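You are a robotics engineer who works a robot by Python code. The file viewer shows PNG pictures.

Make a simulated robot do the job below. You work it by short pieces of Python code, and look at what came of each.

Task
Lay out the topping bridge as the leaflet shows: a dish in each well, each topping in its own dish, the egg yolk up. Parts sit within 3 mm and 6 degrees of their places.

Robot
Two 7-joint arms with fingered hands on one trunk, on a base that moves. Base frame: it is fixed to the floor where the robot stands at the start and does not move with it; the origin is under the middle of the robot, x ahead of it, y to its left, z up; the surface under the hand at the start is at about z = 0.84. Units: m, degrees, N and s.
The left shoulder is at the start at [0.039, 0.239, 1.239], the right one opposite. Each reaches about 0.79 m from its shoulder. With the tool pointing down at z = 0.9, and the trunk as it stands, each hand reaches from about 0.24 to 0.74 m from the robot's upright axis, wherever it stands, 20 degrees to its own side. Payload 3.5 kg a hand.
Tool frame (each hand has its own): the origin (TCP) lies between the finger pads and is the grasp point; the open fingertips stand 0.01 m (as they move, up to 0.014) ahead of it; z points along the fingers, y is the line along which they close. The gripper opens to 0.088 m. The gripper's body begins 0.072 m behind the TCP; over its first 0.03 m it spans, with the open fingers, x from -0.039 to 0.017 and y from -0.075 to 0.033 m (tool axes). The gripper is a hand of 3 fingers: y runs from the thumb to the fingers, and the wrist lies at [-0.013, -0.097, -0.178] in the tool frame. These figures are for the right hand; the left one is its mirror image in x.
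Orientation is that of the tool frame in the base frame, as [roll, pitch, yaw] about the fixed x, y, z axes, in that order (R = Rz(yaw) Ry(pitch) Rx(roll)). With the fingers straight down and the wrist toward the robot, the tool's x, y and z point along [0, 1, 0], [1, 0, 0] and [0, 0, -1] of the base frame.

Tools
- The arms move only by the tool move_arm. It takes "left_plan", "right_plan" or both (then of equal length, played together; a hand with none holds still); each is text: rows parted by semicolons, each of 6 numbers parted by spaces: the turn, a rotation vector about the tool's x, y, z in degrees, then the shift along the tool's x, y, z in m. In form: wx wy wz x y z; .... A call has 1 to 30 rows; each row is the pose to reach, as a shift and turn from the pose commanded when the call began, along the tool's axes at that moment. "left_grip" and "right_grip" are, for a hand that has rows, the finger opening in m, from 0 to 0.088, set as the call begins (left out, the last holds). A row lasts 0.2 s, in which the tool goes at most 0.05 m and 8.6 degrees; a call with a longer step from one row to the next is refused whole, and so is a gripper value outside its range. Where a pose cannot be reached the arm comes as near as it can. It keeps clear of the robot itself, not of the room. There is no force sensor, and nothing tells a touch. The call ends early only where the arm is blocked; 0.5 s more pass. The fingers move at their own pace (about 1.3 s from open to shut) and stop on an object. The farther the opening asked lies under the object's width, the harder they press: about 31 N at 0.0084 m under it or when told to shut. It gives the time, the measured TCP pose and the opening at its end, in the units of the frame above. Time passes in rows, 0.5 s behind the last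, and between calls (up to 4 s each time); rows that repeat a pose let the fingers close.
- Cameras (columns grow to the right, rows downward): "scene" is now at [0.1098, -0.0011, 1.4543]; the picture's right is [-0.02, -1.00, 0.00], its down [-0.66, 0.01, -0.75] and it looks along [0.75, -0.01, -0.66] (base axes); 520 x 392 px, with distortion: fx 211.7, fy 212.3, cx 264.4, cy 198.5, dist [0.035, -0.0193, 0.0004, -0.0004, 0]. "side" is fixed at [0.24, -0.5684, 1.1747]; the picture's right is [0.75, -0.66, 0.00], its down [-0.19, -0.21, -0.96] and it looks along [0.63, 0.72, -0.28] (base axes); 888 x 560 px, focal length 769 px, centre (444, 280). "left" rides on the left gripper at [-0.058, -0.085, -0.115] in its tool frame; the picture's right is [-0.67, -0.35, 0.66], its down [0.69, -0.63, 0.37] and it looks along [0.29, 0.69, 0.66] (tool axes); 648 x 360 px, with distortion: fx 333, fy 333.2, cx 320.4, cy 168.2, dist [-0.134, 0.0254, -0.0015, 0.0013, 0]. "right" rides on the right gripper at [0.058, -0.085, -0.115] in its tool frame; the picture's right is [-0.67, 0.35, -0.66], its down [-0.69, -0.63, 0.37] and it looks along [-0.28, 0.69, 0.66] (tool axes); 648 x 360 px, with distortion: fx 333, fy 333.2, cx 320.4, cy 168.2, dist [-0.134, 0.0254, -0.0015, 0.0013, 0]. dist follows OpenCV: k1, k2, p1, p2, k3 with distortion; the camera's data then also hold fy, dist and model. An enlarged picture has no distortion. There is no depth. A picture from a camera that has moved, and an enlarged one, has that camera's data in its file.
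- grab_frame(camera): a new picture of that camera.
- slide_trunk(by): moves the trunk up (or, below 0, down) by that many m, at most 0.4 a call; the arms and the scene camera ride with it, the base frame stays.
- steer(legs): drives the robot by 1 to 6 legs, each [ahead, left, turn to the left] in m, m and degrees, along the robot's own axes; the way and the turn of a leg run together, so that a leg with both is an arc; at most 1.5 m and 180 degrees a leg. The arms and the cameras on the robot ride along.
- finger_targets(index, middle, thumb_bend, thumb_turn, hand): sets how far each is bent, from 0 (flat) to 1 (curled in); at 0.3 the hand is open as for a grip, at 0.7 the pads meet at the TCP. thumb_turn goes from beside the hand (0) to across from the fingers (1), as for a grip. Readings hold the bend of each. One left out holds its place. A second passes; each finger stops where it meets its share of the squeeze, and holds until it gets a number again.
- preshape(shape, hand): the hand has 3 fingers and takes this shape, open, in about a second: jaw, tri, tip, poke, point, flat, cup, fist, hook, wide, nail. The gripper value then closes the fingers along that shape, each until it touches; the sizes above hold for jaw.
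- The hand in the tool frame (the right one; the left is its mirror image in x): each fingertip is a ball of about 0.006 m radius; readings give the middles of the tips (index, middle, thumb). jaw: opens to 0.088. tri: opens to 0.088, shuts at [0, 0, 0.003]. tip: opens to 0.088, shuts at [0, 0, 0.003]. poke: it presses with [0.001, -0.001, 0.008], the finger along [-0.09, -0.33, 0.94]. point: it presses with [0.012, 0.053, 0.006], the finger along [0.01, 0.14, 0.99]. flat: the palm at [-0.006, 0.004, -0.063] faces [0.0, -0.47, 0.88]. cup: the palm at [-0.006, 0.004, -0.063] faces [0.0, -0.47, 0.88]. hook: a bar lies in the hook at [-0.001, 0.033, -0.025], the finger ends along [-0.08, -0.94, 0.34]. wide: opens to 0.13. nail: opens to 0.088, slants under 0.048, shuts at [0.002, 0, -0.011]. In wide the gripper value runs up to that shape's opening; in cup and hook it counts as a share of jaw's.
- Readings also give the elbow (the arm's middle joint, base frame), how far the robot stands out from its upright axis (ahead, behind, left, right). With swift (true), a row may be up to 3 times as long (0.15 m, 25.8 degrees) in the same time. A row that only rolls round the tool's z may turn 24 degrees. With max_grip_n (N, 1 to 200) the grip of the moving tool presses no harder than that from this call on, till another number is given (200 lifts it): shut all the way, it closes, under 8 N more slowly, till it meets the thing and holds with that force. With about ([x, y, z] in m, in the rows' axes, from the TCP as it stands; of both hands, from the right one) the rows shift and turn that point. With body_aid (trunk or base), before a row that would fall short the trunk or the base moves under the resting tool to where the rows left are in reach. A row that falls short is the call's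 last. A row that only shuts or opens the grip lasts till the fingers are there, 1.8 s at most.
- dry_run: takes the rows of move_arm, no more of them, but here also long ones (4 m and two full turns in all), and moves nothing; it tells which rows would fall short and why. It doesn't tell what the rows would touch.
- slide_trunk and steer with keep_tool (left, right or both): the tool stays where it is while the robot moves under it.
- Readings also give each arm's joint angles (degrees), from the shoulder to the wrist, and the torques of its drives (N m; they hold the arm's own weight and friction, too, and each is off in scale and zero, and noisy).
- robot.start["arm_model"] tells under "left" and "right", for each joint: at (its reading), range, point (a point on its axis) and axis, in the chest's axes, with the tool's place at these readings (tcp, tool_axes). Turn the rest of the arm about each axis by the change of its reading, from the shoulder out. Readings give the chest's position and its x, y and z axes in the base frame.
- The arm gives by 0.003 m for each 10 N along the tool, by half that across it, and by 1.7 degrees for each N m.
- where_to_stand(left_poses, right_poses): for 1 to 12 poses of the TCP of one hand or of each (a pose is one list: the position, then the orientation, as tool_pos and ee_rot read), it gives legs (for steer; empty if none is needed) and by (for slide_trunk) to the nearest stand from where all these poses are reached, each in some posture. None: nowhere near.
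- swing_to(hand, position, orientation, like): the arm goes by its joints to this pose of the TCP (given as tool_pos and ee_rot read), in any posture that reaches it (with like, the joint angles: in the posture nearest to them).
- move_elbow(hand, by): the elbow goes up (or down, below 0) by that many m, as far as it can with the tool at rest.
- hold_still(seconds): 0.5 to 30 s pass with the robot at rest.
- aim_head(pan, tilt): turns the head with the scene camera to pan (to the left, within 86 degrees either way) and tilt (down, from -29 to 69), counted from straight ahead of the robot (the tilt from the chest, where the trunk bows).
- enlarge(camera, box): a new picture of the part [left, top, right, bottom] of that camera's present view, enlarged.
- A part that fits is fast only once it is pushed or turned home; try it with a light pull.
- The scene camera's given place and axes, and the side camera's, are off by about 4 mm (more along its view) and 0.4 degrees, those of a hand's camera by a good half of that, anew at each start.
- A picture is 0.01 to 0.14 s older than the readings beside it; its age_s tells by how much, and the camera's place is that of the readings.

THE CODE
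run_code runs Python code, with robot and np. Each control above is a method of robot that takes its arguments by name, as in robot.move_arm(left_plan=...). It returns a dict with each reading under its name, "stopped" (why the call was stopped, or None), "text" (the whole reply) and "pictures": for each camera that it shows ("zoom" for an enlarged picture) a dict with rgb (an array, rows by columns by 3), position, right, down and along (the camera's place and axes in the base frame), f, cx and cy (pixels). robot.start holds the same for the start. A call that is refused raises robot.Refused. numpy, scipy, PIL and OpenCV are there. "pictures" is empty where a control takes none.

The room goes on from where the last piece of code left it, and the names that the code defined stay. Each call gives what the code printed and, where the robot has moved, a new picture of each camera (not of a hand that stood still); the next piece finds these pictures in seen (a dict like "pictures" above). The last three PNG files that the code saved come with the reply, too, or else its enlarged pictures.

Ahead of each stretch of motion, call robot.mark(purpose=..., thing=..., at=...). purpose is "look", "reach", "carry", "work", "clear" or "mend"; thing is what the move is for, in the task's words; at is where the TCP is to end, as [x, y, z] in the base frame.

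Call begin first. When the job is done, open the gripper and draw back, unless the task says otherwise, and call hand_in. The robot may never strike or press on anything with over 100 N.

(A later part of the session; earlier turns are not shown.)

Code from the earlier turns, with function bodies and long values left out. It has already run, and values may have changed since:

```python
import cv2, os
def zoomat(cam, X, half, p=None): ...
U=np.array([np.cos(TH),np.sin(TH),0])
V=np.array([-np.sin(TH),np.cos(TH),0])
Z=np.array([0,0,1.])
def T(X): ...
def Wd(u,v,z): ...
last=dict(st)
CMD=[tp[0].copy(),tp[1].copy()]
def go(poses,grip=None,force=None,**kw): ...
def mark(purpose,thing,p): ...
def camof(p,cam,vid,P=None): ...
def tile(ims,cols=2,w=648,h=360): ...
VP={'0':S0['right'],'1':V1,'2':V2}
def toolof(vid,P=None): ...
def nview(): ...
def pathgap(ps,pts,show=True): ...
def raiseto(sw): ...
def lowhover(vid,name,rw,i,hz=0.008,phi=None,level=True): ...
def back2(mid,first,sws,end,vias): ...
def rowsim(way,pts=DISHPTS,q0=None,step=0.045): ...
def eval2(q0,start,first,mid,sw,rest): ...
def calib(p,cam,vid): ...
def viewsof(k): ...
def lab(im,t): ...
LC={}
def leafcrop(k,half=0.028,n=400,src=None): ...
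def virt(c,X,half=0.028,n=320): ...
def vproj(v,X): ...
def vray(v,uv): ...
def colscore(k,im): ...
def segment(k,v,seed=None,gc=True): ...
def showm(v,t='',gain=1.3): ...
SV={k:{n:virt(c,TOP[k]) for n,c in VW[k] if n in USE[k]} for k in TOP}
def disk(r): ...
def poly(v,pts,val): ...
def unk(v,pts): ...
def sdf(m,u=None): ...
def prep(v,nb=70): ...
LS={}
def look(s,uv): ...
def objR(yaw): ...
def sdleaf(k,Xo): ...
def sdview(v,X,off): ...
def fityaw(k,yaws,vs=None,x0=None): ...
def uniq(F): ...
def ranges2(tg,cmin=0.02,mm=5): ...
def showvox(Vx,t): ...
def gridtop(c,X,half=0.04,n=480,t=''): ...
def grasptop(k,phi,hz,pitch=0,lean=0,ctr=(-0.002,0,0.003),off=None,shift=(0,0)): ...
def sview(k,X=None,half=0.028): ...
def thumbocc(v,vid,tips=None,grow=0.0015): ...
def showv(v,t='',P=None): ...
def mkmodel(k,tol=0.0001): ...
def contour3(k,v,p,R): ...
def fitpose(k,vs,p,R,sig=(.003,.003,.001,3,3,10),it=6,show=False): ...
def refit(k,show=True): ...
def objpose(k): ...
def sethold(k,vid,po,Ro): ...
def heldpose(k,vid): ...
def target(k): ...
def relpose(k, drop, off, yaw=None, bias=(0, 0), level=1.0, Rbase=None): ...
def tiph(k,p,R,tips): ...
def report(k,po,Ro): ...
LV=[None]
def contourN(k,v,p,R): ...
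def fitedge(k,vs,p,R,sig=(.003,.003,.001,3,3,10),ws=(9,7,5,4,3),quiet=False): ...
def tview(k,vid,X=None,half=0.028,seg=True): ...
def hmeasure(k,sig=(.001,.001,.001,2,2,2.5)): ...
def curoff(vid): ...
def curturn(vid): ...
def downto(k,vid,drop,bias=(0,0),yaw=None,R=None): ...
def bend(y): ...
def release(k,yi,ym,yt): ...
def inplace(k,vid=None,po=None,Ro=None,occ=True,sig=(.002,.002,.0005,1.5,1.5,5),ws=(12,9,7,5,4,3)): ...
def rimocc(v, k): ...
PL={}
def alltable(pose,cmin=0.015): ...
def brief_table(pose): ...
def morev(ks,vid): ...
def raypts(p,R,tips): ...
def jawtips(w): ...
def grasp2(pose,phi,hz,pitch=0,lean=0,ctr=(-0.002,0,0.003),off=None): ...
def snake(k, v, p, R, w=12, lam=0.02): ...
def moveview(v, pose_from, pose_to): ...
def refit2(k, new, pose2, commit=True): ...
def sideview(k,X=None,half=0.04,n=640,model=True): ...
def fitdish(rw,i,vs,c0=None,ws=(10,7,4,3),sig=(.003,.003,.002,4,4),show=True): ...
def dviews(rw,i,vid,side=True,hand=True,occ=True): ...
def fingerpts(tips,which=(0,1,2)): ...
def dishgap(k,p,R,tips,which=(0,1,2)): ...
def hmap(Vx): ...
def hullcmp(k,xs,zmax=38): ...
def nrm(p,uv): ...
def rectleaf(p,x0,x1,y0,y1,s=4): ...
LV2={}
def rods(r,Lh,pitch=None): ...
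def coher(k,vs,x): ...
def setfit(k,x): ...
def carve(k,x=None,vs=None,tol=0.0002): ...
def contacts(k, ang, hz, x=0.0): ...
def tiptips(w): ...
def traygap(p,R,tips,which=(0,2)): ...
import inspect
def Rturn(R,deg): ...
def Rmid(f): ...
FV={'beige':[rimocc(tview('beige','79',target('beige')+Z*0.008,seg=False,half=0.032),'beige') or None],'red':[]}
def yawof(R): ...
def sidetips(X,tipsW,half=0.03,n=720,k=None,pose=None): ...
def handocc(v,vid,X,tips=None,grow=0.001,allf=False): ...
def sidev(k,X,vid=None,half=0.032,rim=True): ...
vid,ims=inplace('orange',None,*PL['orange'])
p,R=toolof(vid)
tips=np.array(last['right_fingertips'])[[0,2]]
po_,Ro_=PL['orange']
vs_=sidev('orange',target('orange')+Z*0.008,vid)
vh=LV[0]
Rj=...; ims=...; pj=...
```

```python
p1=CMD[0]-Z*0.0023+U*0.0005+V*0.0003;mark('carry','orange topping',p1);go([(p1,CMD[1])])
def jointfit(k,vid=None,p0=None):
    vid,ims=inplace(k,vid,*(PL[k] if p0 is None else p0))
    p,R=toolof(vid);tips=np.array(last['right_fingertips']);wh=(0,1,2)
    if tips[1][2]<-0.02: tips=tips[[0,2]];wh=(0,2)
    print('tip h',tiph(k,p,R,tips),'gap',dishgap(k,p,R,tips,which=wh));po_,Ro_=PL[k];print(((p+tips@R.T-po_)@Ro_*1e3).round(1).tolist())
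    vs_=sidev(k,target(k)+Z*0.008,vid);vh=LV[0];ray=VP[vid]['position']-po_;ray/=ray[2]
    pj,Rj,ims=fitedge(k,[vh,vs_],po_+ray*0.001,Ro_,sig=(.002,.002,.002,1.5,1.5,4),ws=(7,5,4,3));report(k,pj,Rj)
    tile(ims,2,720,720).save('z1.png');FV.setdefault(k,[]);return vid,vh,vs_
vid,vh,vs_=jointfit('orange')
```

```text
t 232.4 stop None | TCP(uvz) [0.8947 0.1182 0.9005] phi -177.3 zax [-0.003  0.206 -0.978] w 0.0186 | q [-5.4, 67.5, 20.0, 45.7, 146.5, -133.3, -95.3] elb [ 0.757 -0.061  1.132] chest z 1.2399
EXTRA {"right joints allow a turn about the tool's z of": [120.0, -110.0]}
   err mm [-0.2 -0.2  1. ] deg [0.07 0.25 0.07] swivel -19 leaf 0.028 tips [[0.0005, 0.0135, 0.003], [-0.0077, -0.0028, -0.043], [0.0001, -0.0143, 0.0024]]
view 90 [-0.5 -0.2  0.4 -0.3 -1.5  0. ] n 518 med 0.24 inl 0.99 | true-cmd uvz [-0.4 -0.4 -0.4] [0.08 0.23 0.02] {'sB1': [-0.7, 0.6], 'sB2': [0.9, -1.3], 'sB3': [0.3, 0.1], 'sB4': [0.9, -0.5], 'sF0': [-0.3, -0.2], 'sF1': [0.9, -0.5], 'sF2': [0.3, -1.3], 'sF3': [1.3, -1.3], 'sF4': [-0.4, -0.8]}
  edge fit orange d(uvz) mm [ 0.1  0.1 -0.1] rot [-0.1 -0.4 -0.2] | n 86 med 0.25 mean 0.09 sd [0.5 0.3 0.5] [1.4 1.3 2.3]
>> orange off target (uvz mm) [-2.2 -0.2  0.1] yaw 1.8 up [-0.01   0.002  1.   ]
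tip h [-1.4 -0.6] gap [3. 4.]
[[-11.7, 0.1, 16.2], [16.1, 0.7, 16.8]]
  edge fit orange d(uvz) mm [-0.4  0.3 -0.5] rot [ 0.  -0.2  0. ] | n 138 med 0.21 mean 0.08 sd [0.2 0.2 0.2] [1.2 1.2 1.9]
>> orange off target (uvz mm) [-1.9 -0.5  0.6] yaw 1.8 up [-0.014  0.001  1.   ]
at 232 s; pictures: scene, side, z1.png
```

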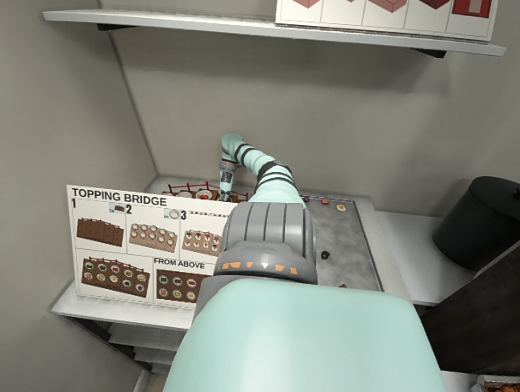

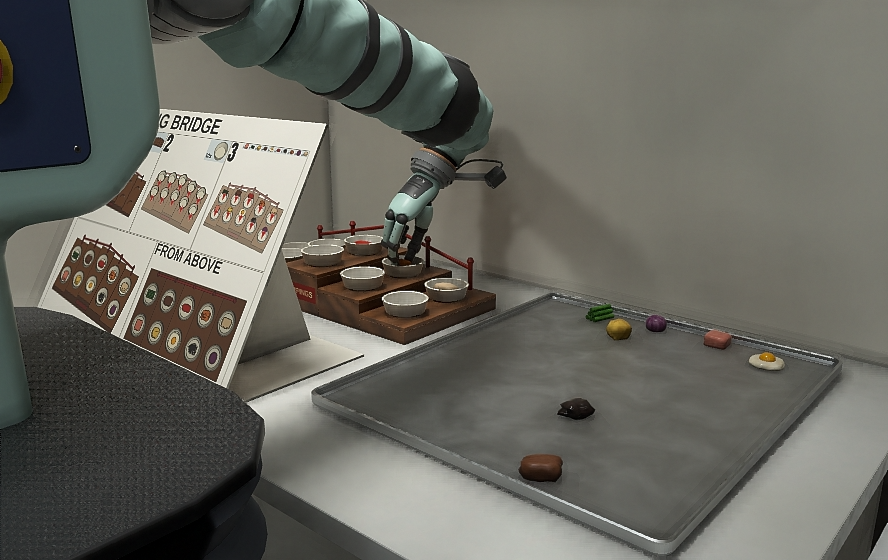

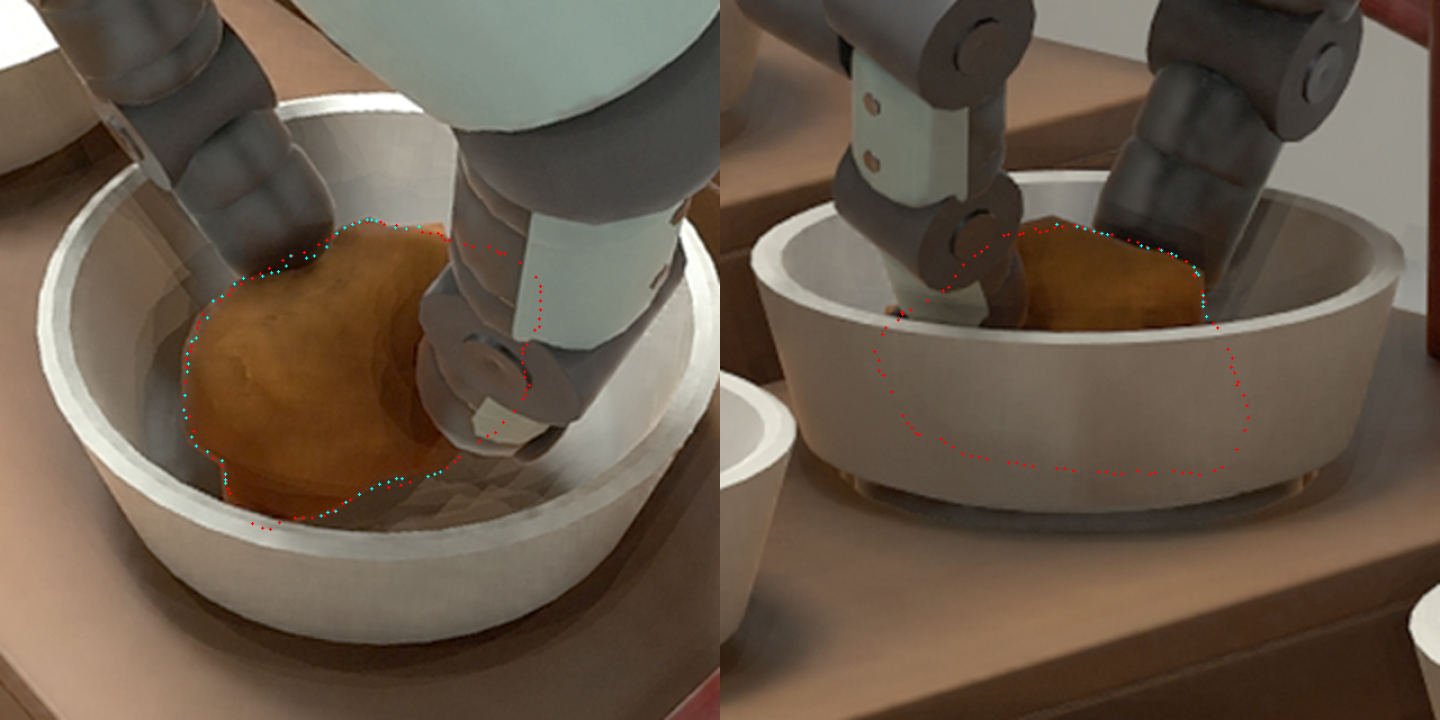

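```python
p1=CMD[0]+Z*0.0020+U*0.0010+V*0.0003;mark('carry','orange topping',p1);go([(CMD[0]+Z*0.0018,CMD[1]),(p1,CMD[1])])
vid,vh,vs_=jointfit('orange')
```

```text
t 233.1 stop None | TCP(uvz) [0.8952 0.119  0.902 ] phi -177.3 zax [-0.003  0.206 -0.978] w 0.0183 | q [-4.9, 67.7, 19.8, 45.1, 146.6, -133.6, -95.3] elb [ 0.759 -0.061  1.132] chest z 1.2399
EXTRA {"right joints allow a turn about the tool's z of": [120.0, -110.0]}
   err mm [-0.6  0.2  0.5] deg [0.07 0.25 0.07] swivel -19 leaf 0.027 tips [[0.0005, 0.0135, 0.003], [-0.0077, -0.0028, -0.043], [0.0001, -0.0143, 0.0024]]
view 91 [ 0.4  1.7  0.4  0.  -0.7 -0.1] n 510 med 0.21 inl 0.99 | true-cmd uvz [-0.3  0.1 -1.7] [0.09 0.26 0.04] {'sB1': [-0.6, 0.6], 'sB2': [0.9, -1.2], 'sB3': [0.3, 0.1], 'sB4': [0.9, -0.5], 'sF0': [-0.3, -0.2], 'sF1': [0.9, -0.5], 'sF3': [1.3, -1.3], 'sF4': [-0.4, -0.8]}
  edge fit orange d(uvz) mm [0.6 0.6 0. ] rot [0.  0.  1.1] | n 100 med 0.16 mean 0.06 sd [0.5 0.3 0.5] [1.3 1.2 2.1]
>> orange off target (uvz mm) [-1.7  0.4  0.1] yaw 2.9 up [-0.01   0.001  1.   ]
tip h [-0.8  0.1] gap [4.3 3. ]
[[-11.1, 0.5, 16.8], [16.7, 0.6, 17.4]]
  edge fit orange d(uvz) mm [-0.2  0.5 -0.4] rot [ 0.  -0.1 -0.4] | n 138 med 0.19 mean 0.06 sd [0.2 0.2 0.2] [1.2 1.2 1.9]
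>> orange off target (uvz mm) [-1.1  0.2  0.7] yaw 2.6 up [-0.012  0.     1.   ]
at 233 s; pictures: scene, side, z1.png
```

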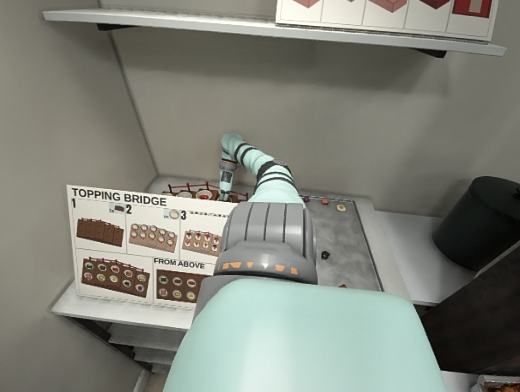

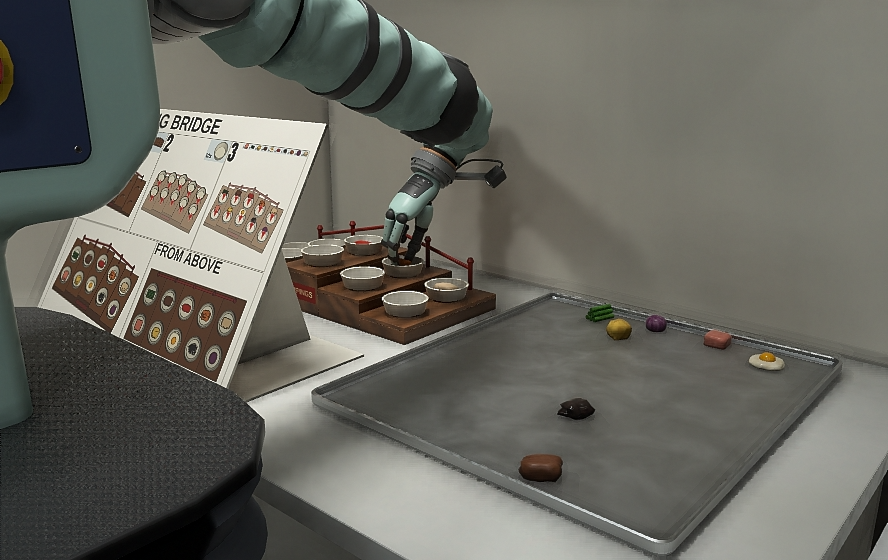

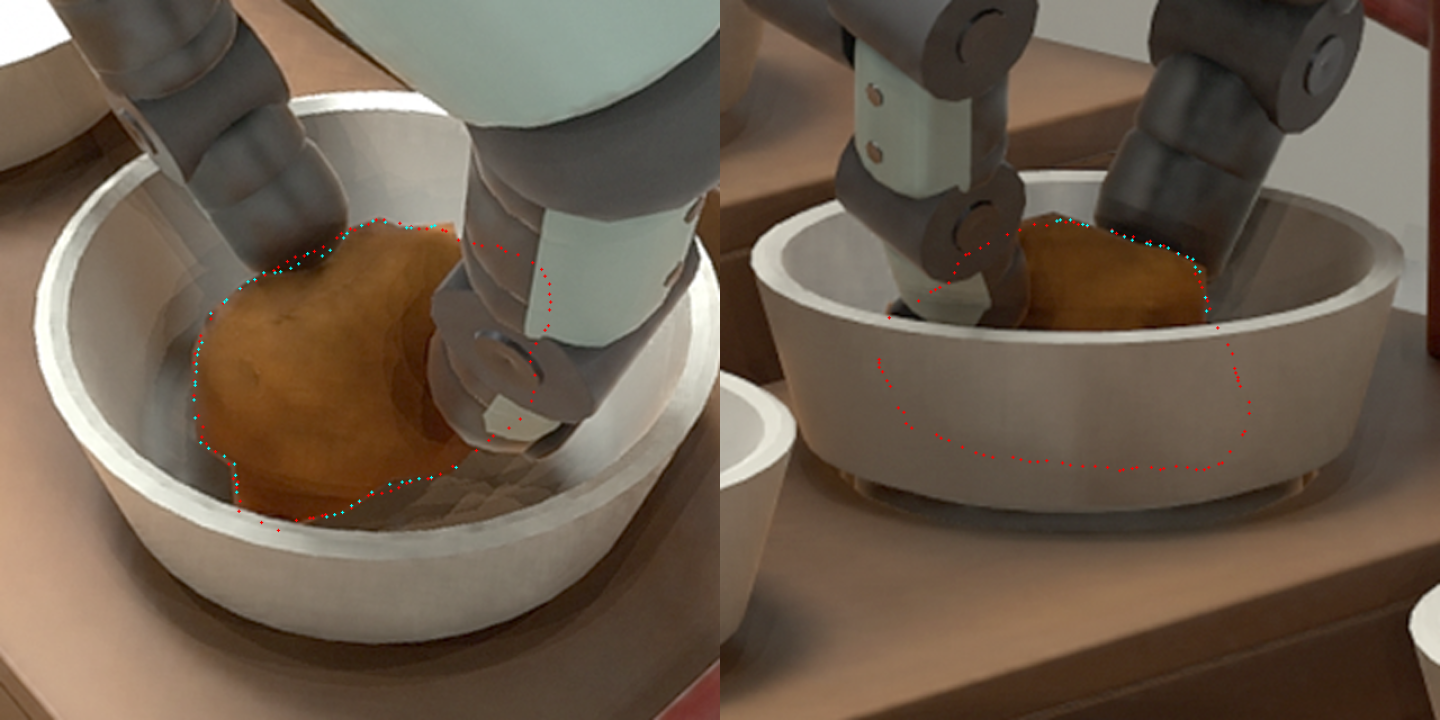

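```python
p0=CMD[0].copy();p1=p0+Z*0.03;mark('clear','orange topping',p1)
go([(p0+Z*0.002,CMD[1]),(p0+Z*0.012,CMD[1]),(p1,CMD[1])],grip=0.0212)
vid,vh,vs_=jointfit('orange');FV['orange']=[vh,vs_]
for k in('beige','red'):
    v=tview(k,vid,target(k)+Z*0.008,seg=False,half=0.032);rimocc(v,k);FV[k]+=[v,sidev(k,target(k)+Z*0.008)]
tile([np.clip(255*(v['rgb']/255.)**0.65,0,255).astype(np.uint8) for k in('beige','red') for v in FV[k]],3,480,480).save('z2.png')
```

```text
t 234.0 stop None | TCP(uvz) [0.8941 0.118  0.9318] phi -177.4 zax [-0.001  0.206 -0.978] w 0.0234 | q [-9.3, 70.8, 21.2, 50.4, 152.3, -134.2, -90.8] elb [ 0.763 -0.072  1.15 ] chest z 1.2399
EXTRA {"right joints allow a turn about the tool's z of": [120.0, -120.0]}
   err mm [-1.7 -0.7  0.3] deg [0.19 0.26 0.16] swivel -16 leaf 0.043 tips [[0.0015, 0.0161, 0.0026], [-0.0066, -0.0024, -0.0406], [0.0002, -0.0162, 0.0016]]
view 92 [-1.1 -0.  -0.5 -0.9 -0.8 -0.7] n 664 med 0.23 inl 0.97 | true-cmd uvz [-1.7  0.8 -1.6] [0.16 0.26 0.02] {'sB1': [-0.7, 0.5], 'sB2': [0.9, -1.2], 'sB3': [0.4, 0.1], 'sB4': [1.0, -0.5], 'sF0': [-0.4, -0.3], 'sF1': [0.9, -0.4], 'sF3': [1.3, -1.3], 'sF4': [-0.4, -0.7]}
  edge fit orange d(uvz) mm [ 0.4 -0.1  0.2] rot [ 0.3  0.8 -0.6] | n 173 med 0.14 mean -0.05 sd [0.3 0.2 0.4] [1.2 1.2 1.2]
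>> orange off target (uvz mm) [-1.4  0.3  0.2] yaw 2.3 up [ 0.004 -0.004  1.   ]
tip h [29.5 31. ] gap [21.7 23.8]
[[-15.7, 0.4, 46.8], [16.5, 1.5, 48.4]]
  edge fit orange d(uvz) mm [-0.4  0.3 -0.6] rot [ 0.6  0.3 -0.2] | n 244 med 0.18 mean -0.01 sd [0.1 0.2 0.2] [1.  1.1 1. ]
>> orange off target (uvz mm) [-1.3  0.3  0.6] yaw 2.2 up [ 0.009 -0.016  1.   ]
at 234 s; pictures: scene, right, side, z1.png, z2.png
```

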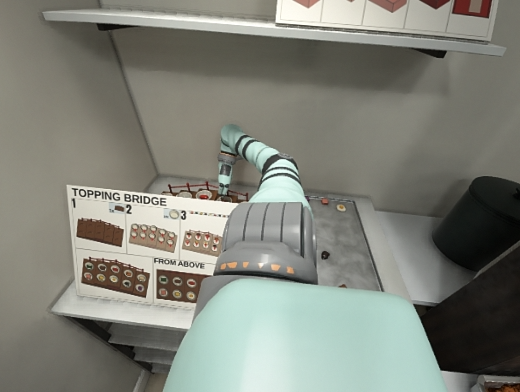

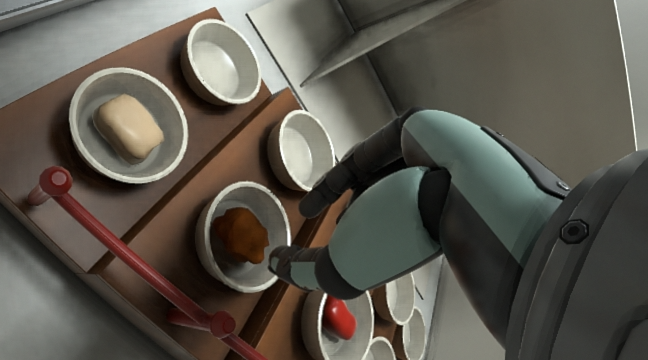

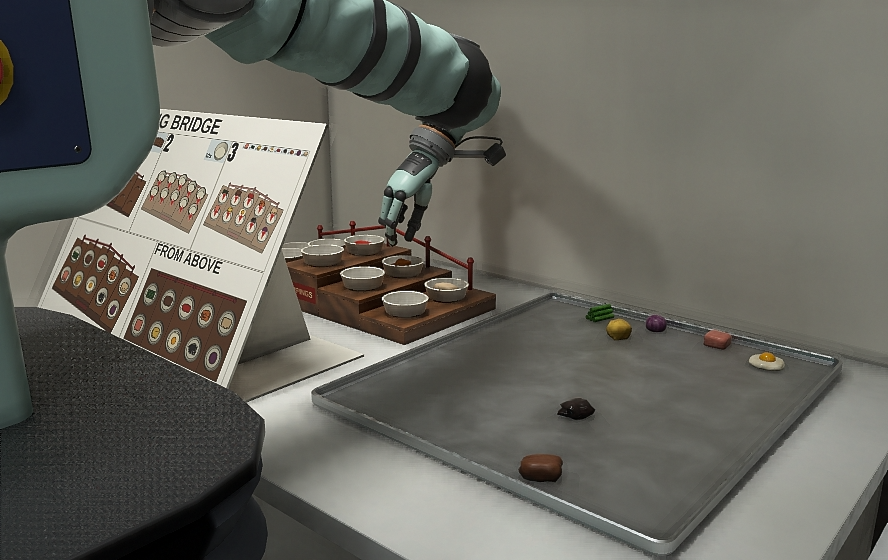

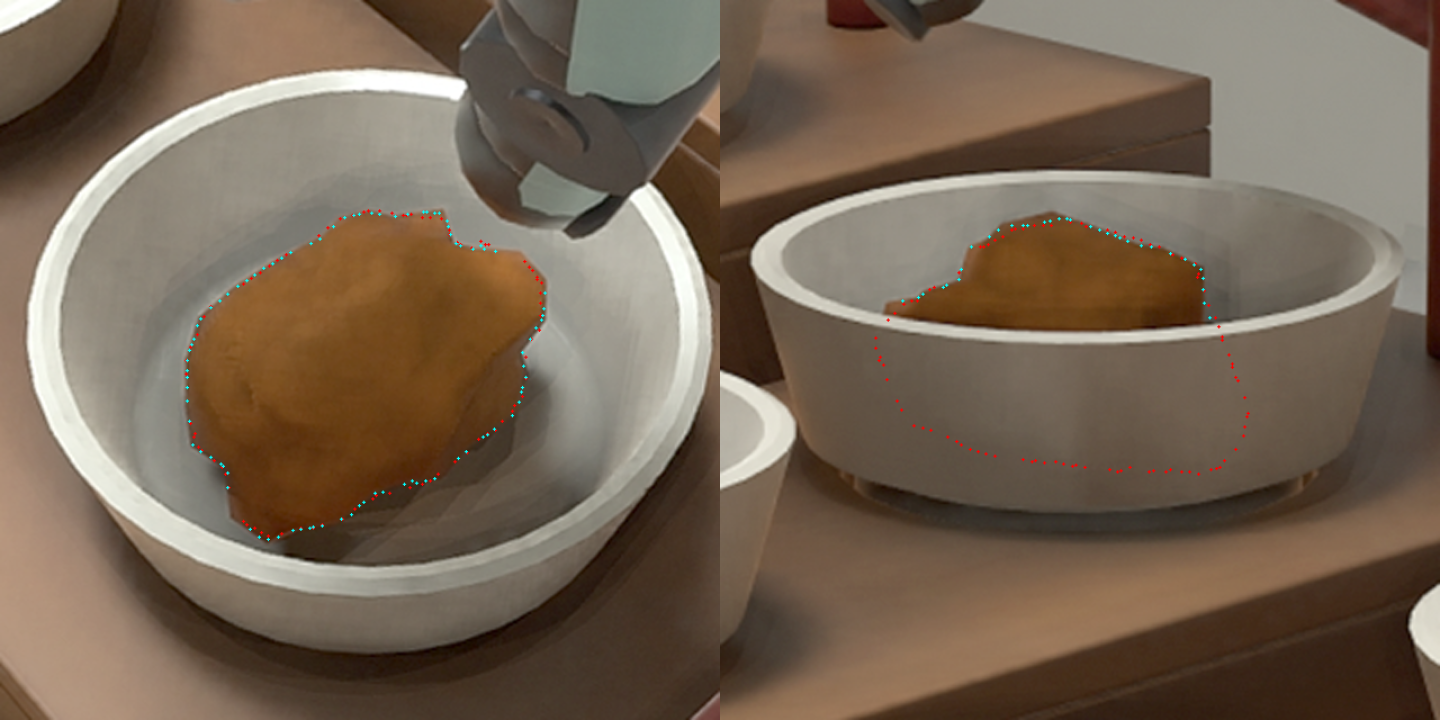

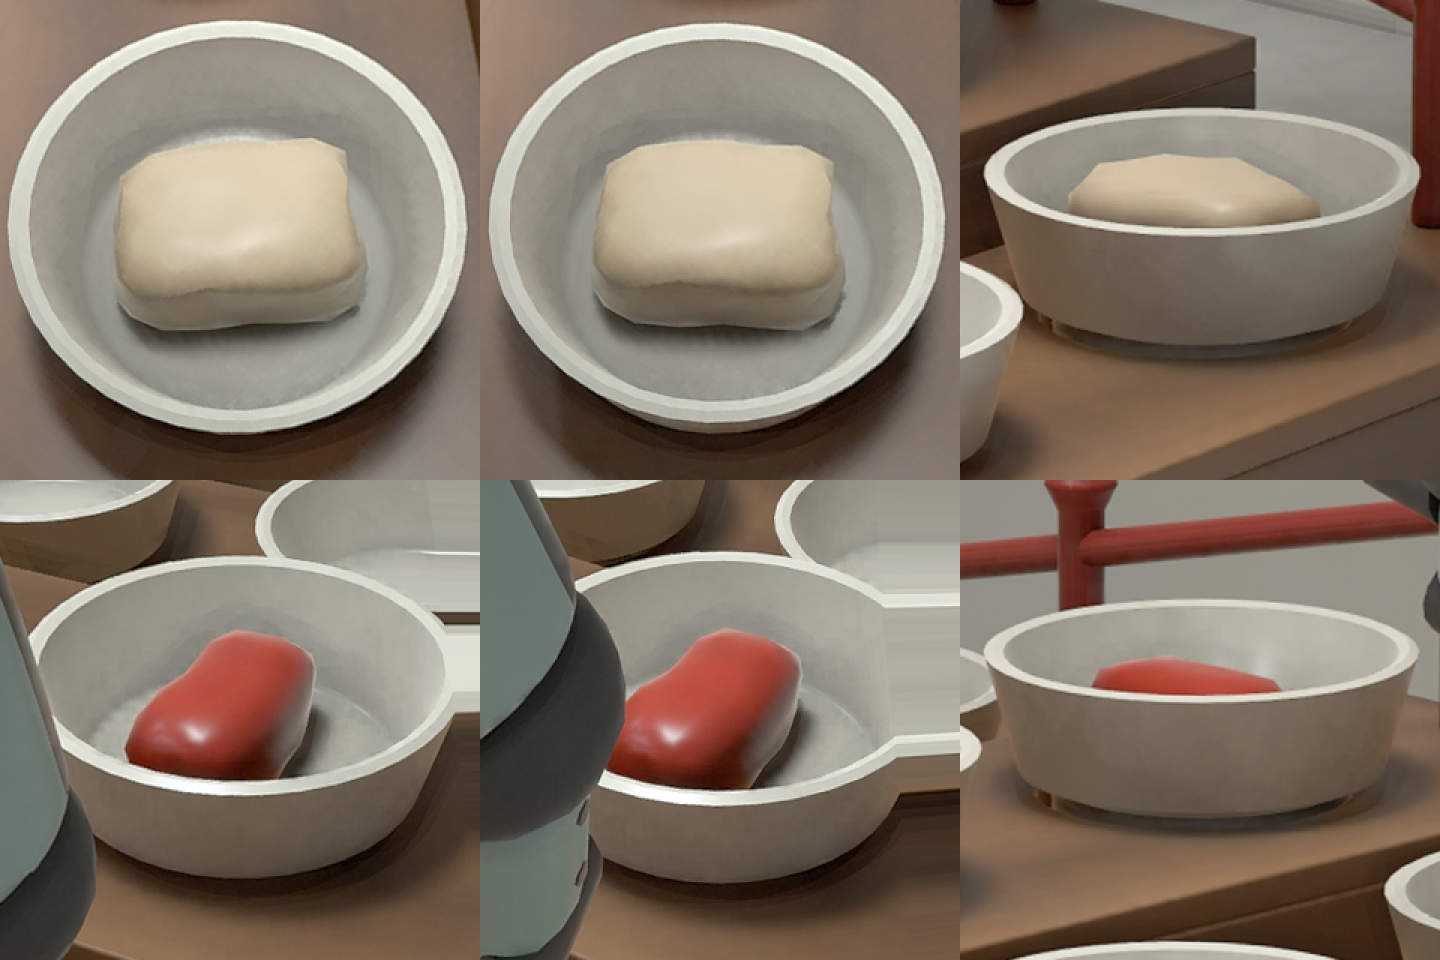

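```python
v2=FV['red'][1];handocc(v2,'92',target('red'),allf=True,grow=0.003)
pj,Rj,ims=fitedge('red',[FV['red'][0],FV['red'][2]],target('red')+Z*0.0007-U*0.001,objR(0),sig=(.002,.002,.0007,1.5,1.5,4),ws=(9,7,5,4,3));report('red',pj,Rj)
pj2,Rj2,ims2=fitedge('beige',FV['beige'],target('beige')+Z*0.0007,objR(1),sig=(.002,.002,.0007,1.5,1.5,4),ws=(9,7,5,4,3));report('beige',pj2,Rj2)
tile(ims+ims2[1:],4,480,480).save('z1.png')
print(type(LV2),LV2.keys(),type(LV2['red']))
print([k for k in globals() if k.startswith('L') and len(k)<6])
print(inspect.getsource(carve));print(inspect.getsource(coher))
```

```text
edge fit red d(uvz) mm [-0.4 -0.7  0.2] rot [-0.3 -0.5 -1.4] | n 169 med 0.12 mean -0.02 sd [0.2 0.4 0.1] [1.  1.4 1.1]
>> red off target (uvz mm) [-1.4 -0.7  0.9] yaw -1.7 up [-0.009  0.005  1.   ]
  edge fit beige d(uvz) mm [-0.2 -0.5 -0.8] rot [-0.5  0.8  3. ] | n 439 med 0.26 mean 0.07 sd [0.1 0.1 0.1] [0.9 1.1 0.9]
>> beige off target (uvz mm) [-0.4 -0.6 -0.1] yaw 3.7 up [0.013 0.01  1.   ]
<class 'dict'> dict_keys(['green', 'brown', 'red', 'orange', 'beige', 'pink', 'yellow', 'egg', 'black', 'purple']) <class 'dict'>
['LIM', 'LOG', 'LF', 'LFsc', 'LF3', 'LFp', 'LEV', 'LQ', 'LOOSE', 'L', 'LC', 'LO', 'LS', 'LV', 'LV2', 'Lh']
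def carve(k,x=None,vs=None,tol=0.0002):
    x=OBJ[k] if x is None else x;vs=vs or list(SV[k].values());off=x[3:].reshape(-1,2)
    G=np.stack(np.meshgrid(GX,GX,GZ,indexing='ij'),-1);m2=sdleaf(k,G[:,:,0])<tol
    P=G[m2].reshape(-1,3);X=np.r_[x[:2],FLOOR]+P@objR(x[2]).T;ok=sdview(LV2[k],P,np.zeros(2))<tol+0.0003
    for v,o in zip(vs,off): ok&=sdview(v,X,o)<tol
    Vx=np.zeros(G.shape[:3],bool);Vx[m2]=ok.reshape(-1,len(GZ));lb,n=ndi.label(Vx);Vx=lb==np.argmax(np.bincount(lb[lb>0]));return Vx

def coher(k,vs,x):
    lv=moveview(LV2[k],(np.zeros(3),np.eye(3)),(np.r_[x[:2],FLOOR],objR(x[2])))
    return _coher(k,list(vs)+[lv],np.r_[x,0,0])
at 234 s; pictures: z1.png
```

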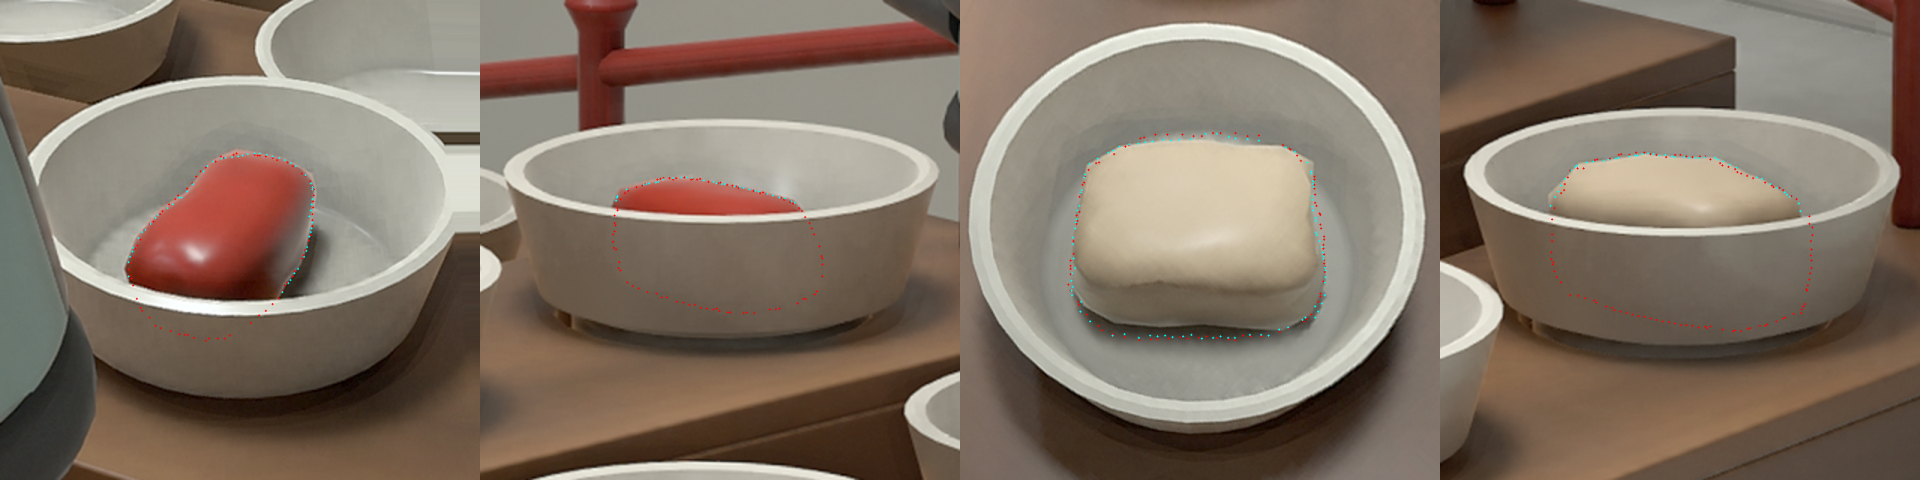

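```python
for n in('LC','LO','LS','Lh','LF'):
    x=globals()[n];print(n,type(x),(list(x.keys()) if isinstance(x,dict) else np.shape(x)))
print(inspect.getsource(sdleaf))
for n in('LC','LO','LS'):
    x=globals()[n]
    if isinstance(x,dict) and 'beige' in x: print(n,type(x['beige']),np.shape(x['beige']) if not isinstance(x['beige'],dict) else x['beige'].keys())
```

```text
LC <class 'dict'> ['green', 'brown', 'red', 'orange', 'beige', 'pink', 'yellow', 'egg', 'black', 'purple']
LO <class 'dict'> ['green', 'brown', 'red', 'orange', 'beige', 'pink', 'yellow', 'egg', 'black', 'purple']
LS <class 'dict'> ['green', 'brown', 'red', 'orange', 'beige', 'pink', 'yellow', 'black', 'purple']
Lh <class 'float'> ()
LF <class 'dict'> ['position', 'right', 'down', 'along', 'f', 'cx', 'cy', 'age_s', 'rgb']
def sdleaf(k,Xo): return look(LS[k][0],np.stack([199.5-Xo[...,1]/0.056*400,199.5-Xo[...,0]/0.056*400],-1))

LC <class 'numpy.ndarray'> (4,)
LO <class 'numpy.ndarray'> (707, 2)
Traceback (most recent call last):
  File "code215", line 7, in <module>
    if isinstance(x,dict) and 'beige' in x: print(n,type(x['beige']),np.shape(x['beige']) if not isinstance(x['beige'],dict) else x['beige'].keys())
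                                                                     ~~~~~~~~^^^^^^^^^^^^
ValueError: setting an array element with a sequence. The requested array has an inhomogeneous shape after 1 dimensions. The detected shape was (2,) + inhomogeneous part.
at 234 s; pictures: none, as the robot has not moved
```

```python
print([np.shape(a) for a in LS['beige']],LC['beige'])
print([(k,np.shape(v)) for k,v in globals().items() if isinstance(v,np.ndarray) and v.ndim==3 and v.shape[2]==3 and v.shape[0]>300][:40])
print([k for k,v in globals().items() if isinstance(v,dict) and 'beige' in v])
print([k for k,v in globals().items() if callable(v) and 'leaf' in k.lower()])
```

```text
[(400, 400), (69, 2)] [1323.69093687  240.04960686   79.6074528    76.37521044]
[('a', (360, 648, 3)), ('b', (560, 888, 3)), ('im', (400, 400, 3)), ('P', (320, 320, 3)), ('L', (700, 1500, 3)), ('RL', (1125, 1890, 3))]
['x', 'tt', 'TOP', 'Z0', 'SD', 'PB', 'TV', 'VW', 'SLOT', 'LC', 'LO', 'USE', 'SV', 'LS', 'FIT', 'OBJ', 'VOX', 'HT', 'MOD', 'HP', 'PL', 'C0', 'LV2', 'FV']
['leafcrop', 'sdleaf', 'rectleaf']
at 234 s; pictures: none, as the robot has not moved
```

```python
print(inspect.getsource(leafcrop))
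def topview(v,c,h,half=0.028,n=400,yaw=0.3):
    gg=(199.5-np.arange(n)*400/n)/400*2*half;P=c+Z*h+gg[:,None,None]*objR(yaw)[:,0]+gg[None,:,None]*objR(yaw)[:,1]
    uv=vproj(v,P.reshape(-1,3)).reshape(n,n,2).astype(np.float32);return cv2.remap(v['rgb'],uv[...,0],uv[...,1],cv2.INTER_CUBIC)
def grid(im):
    im=np.clip(255*(im/255.)**0.8,0,255).astype(np.uint8).copy();n=im.shape[0]
    for t in(-0.015,-0.01,0,0.01,0.015):
        q=int(round((199.5-t/0.056*400)*n/400));im[q,::4]=(0,255,255);im[::4,q]=(0,255,255)
    return im
def withleaf(im,k):
    im=im.copy()
    for c in cv2.findContours((LS[k][0]<0).astype(np.uint8),cv2.RETR_EXTERNAL,cv2.CHAIN_APPROX_NONE)[0]:
        for q in c[::4,0]: cv2.circle(im,tuple(int(a) for a in q),1,(255,0,0),-1)
    return im
lc=leafcrop('beige');print(type(lc),np.shape(lc) if not isinstance(lc,tuple) else [np.shape(a) for a in lc])
lc=lc[0] if isinstance(lc,tuple) else lc
tile([withleaf(grid(cv2.resize(lc,(400,400))),'beige')]+[withleaf(grid(topview(v,target('beige'),0.010)),'beige') for v in FV['beige'][:2]],3,640,640).save('z1.png')
```

```text
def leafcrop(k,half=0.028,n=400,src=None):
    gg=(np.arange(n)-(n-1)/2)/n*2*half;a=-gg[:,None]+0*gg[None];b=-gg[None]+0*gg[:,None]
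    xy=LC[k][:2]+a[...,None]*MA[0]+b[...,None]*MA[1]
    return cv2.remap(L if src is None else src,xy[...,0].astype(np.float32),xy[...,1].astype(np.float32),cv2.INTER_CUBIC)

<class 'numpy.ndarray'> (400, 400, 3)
at 234 s; pictures: z1.png
```

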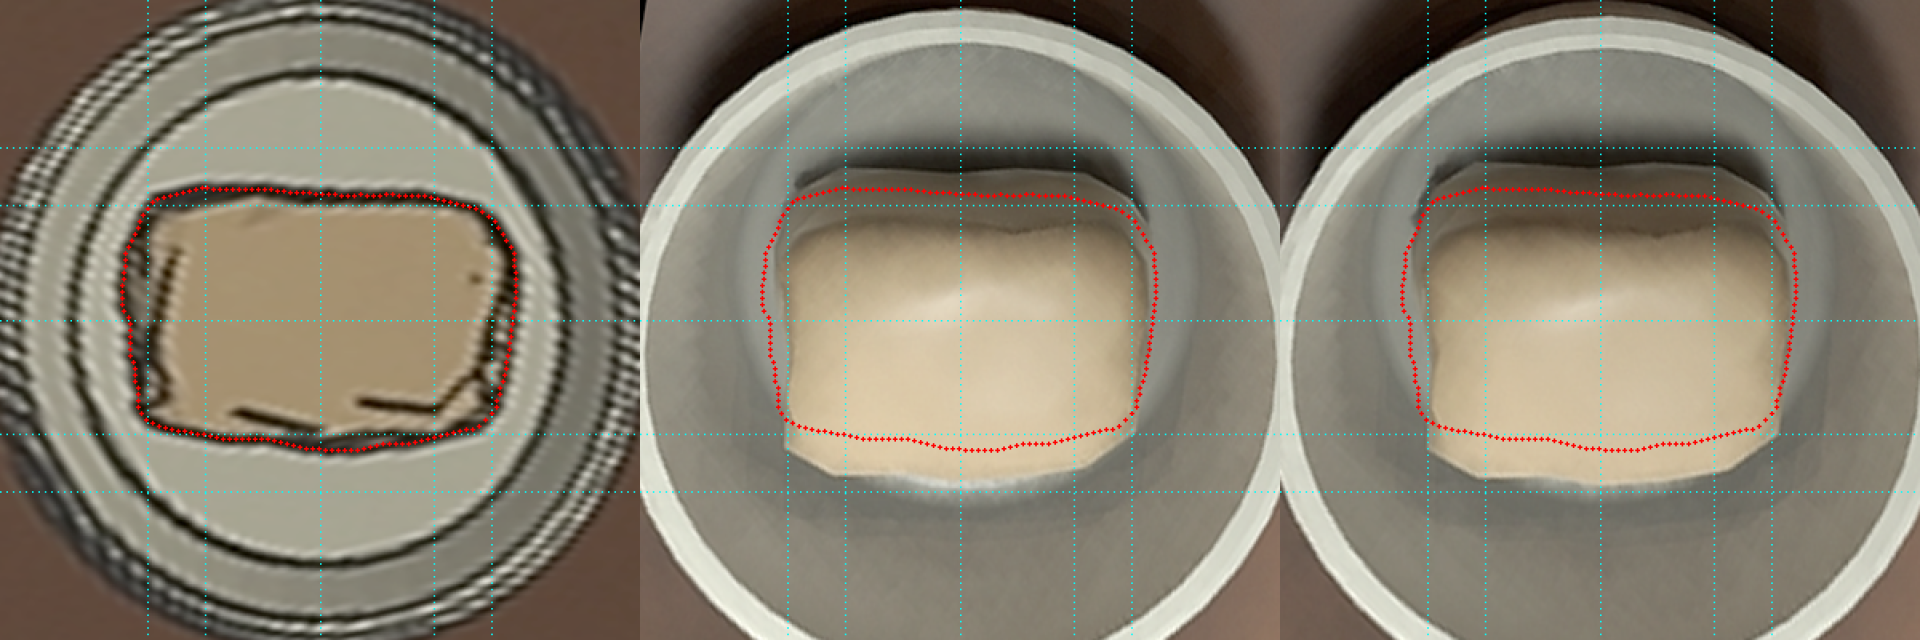

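```python
ims=[]
for k in('purple','yellow','black','egg','pink','brown'):
    vs=list(SV[k].values())
    ims+=[grid(leafcrop(k)),LV2[k]['rgb']]+[np.clip(255*(v['rgb']/255.)**0.6,0,255).astype(np.uint8) for v in vs[:4]]+[np.zeros((320,320,3),np.uint8)]*(4-len(vs[:4]))
tile(ims[:18],6,320,320).save('z1.png');tile(ims[18:],6,320,320).save('z2.png')
for hz in(8,10,12,14): print('purple',hz,[tuple(float(a) for a in contacts('purple',a,hz/1e3)) for a in(0,45,90,135,180,225,270,315)])
```

```text
Traceback (most recent call last):
  File "code218", line 7, in <module>
    for hz in(8,10,12,14): print('purple',hz,[tuple(float(a) for a in contacts('purple',a,hz/1e3)) for a in(0,45,90,135,180,225,270,315)])
                                                                      ~~~~~~~~^^^^^^^^^^^^^^^^^^^
  File "code181", line 14, in contacts
    d=np.array([np.cos(np.radians(ang)),np.sin(np.radians(ang)),0]);e=np.cross(Z,d);P=MOD[k]-[0,0,hz]-e*x;r2=(P@e)**2+P[:,2]**2;m=r2<0.006**2
                                                                                      ~~~^^^
KeyError: 'purple'
at 234 s; pictures: z1.png, z2.png
```

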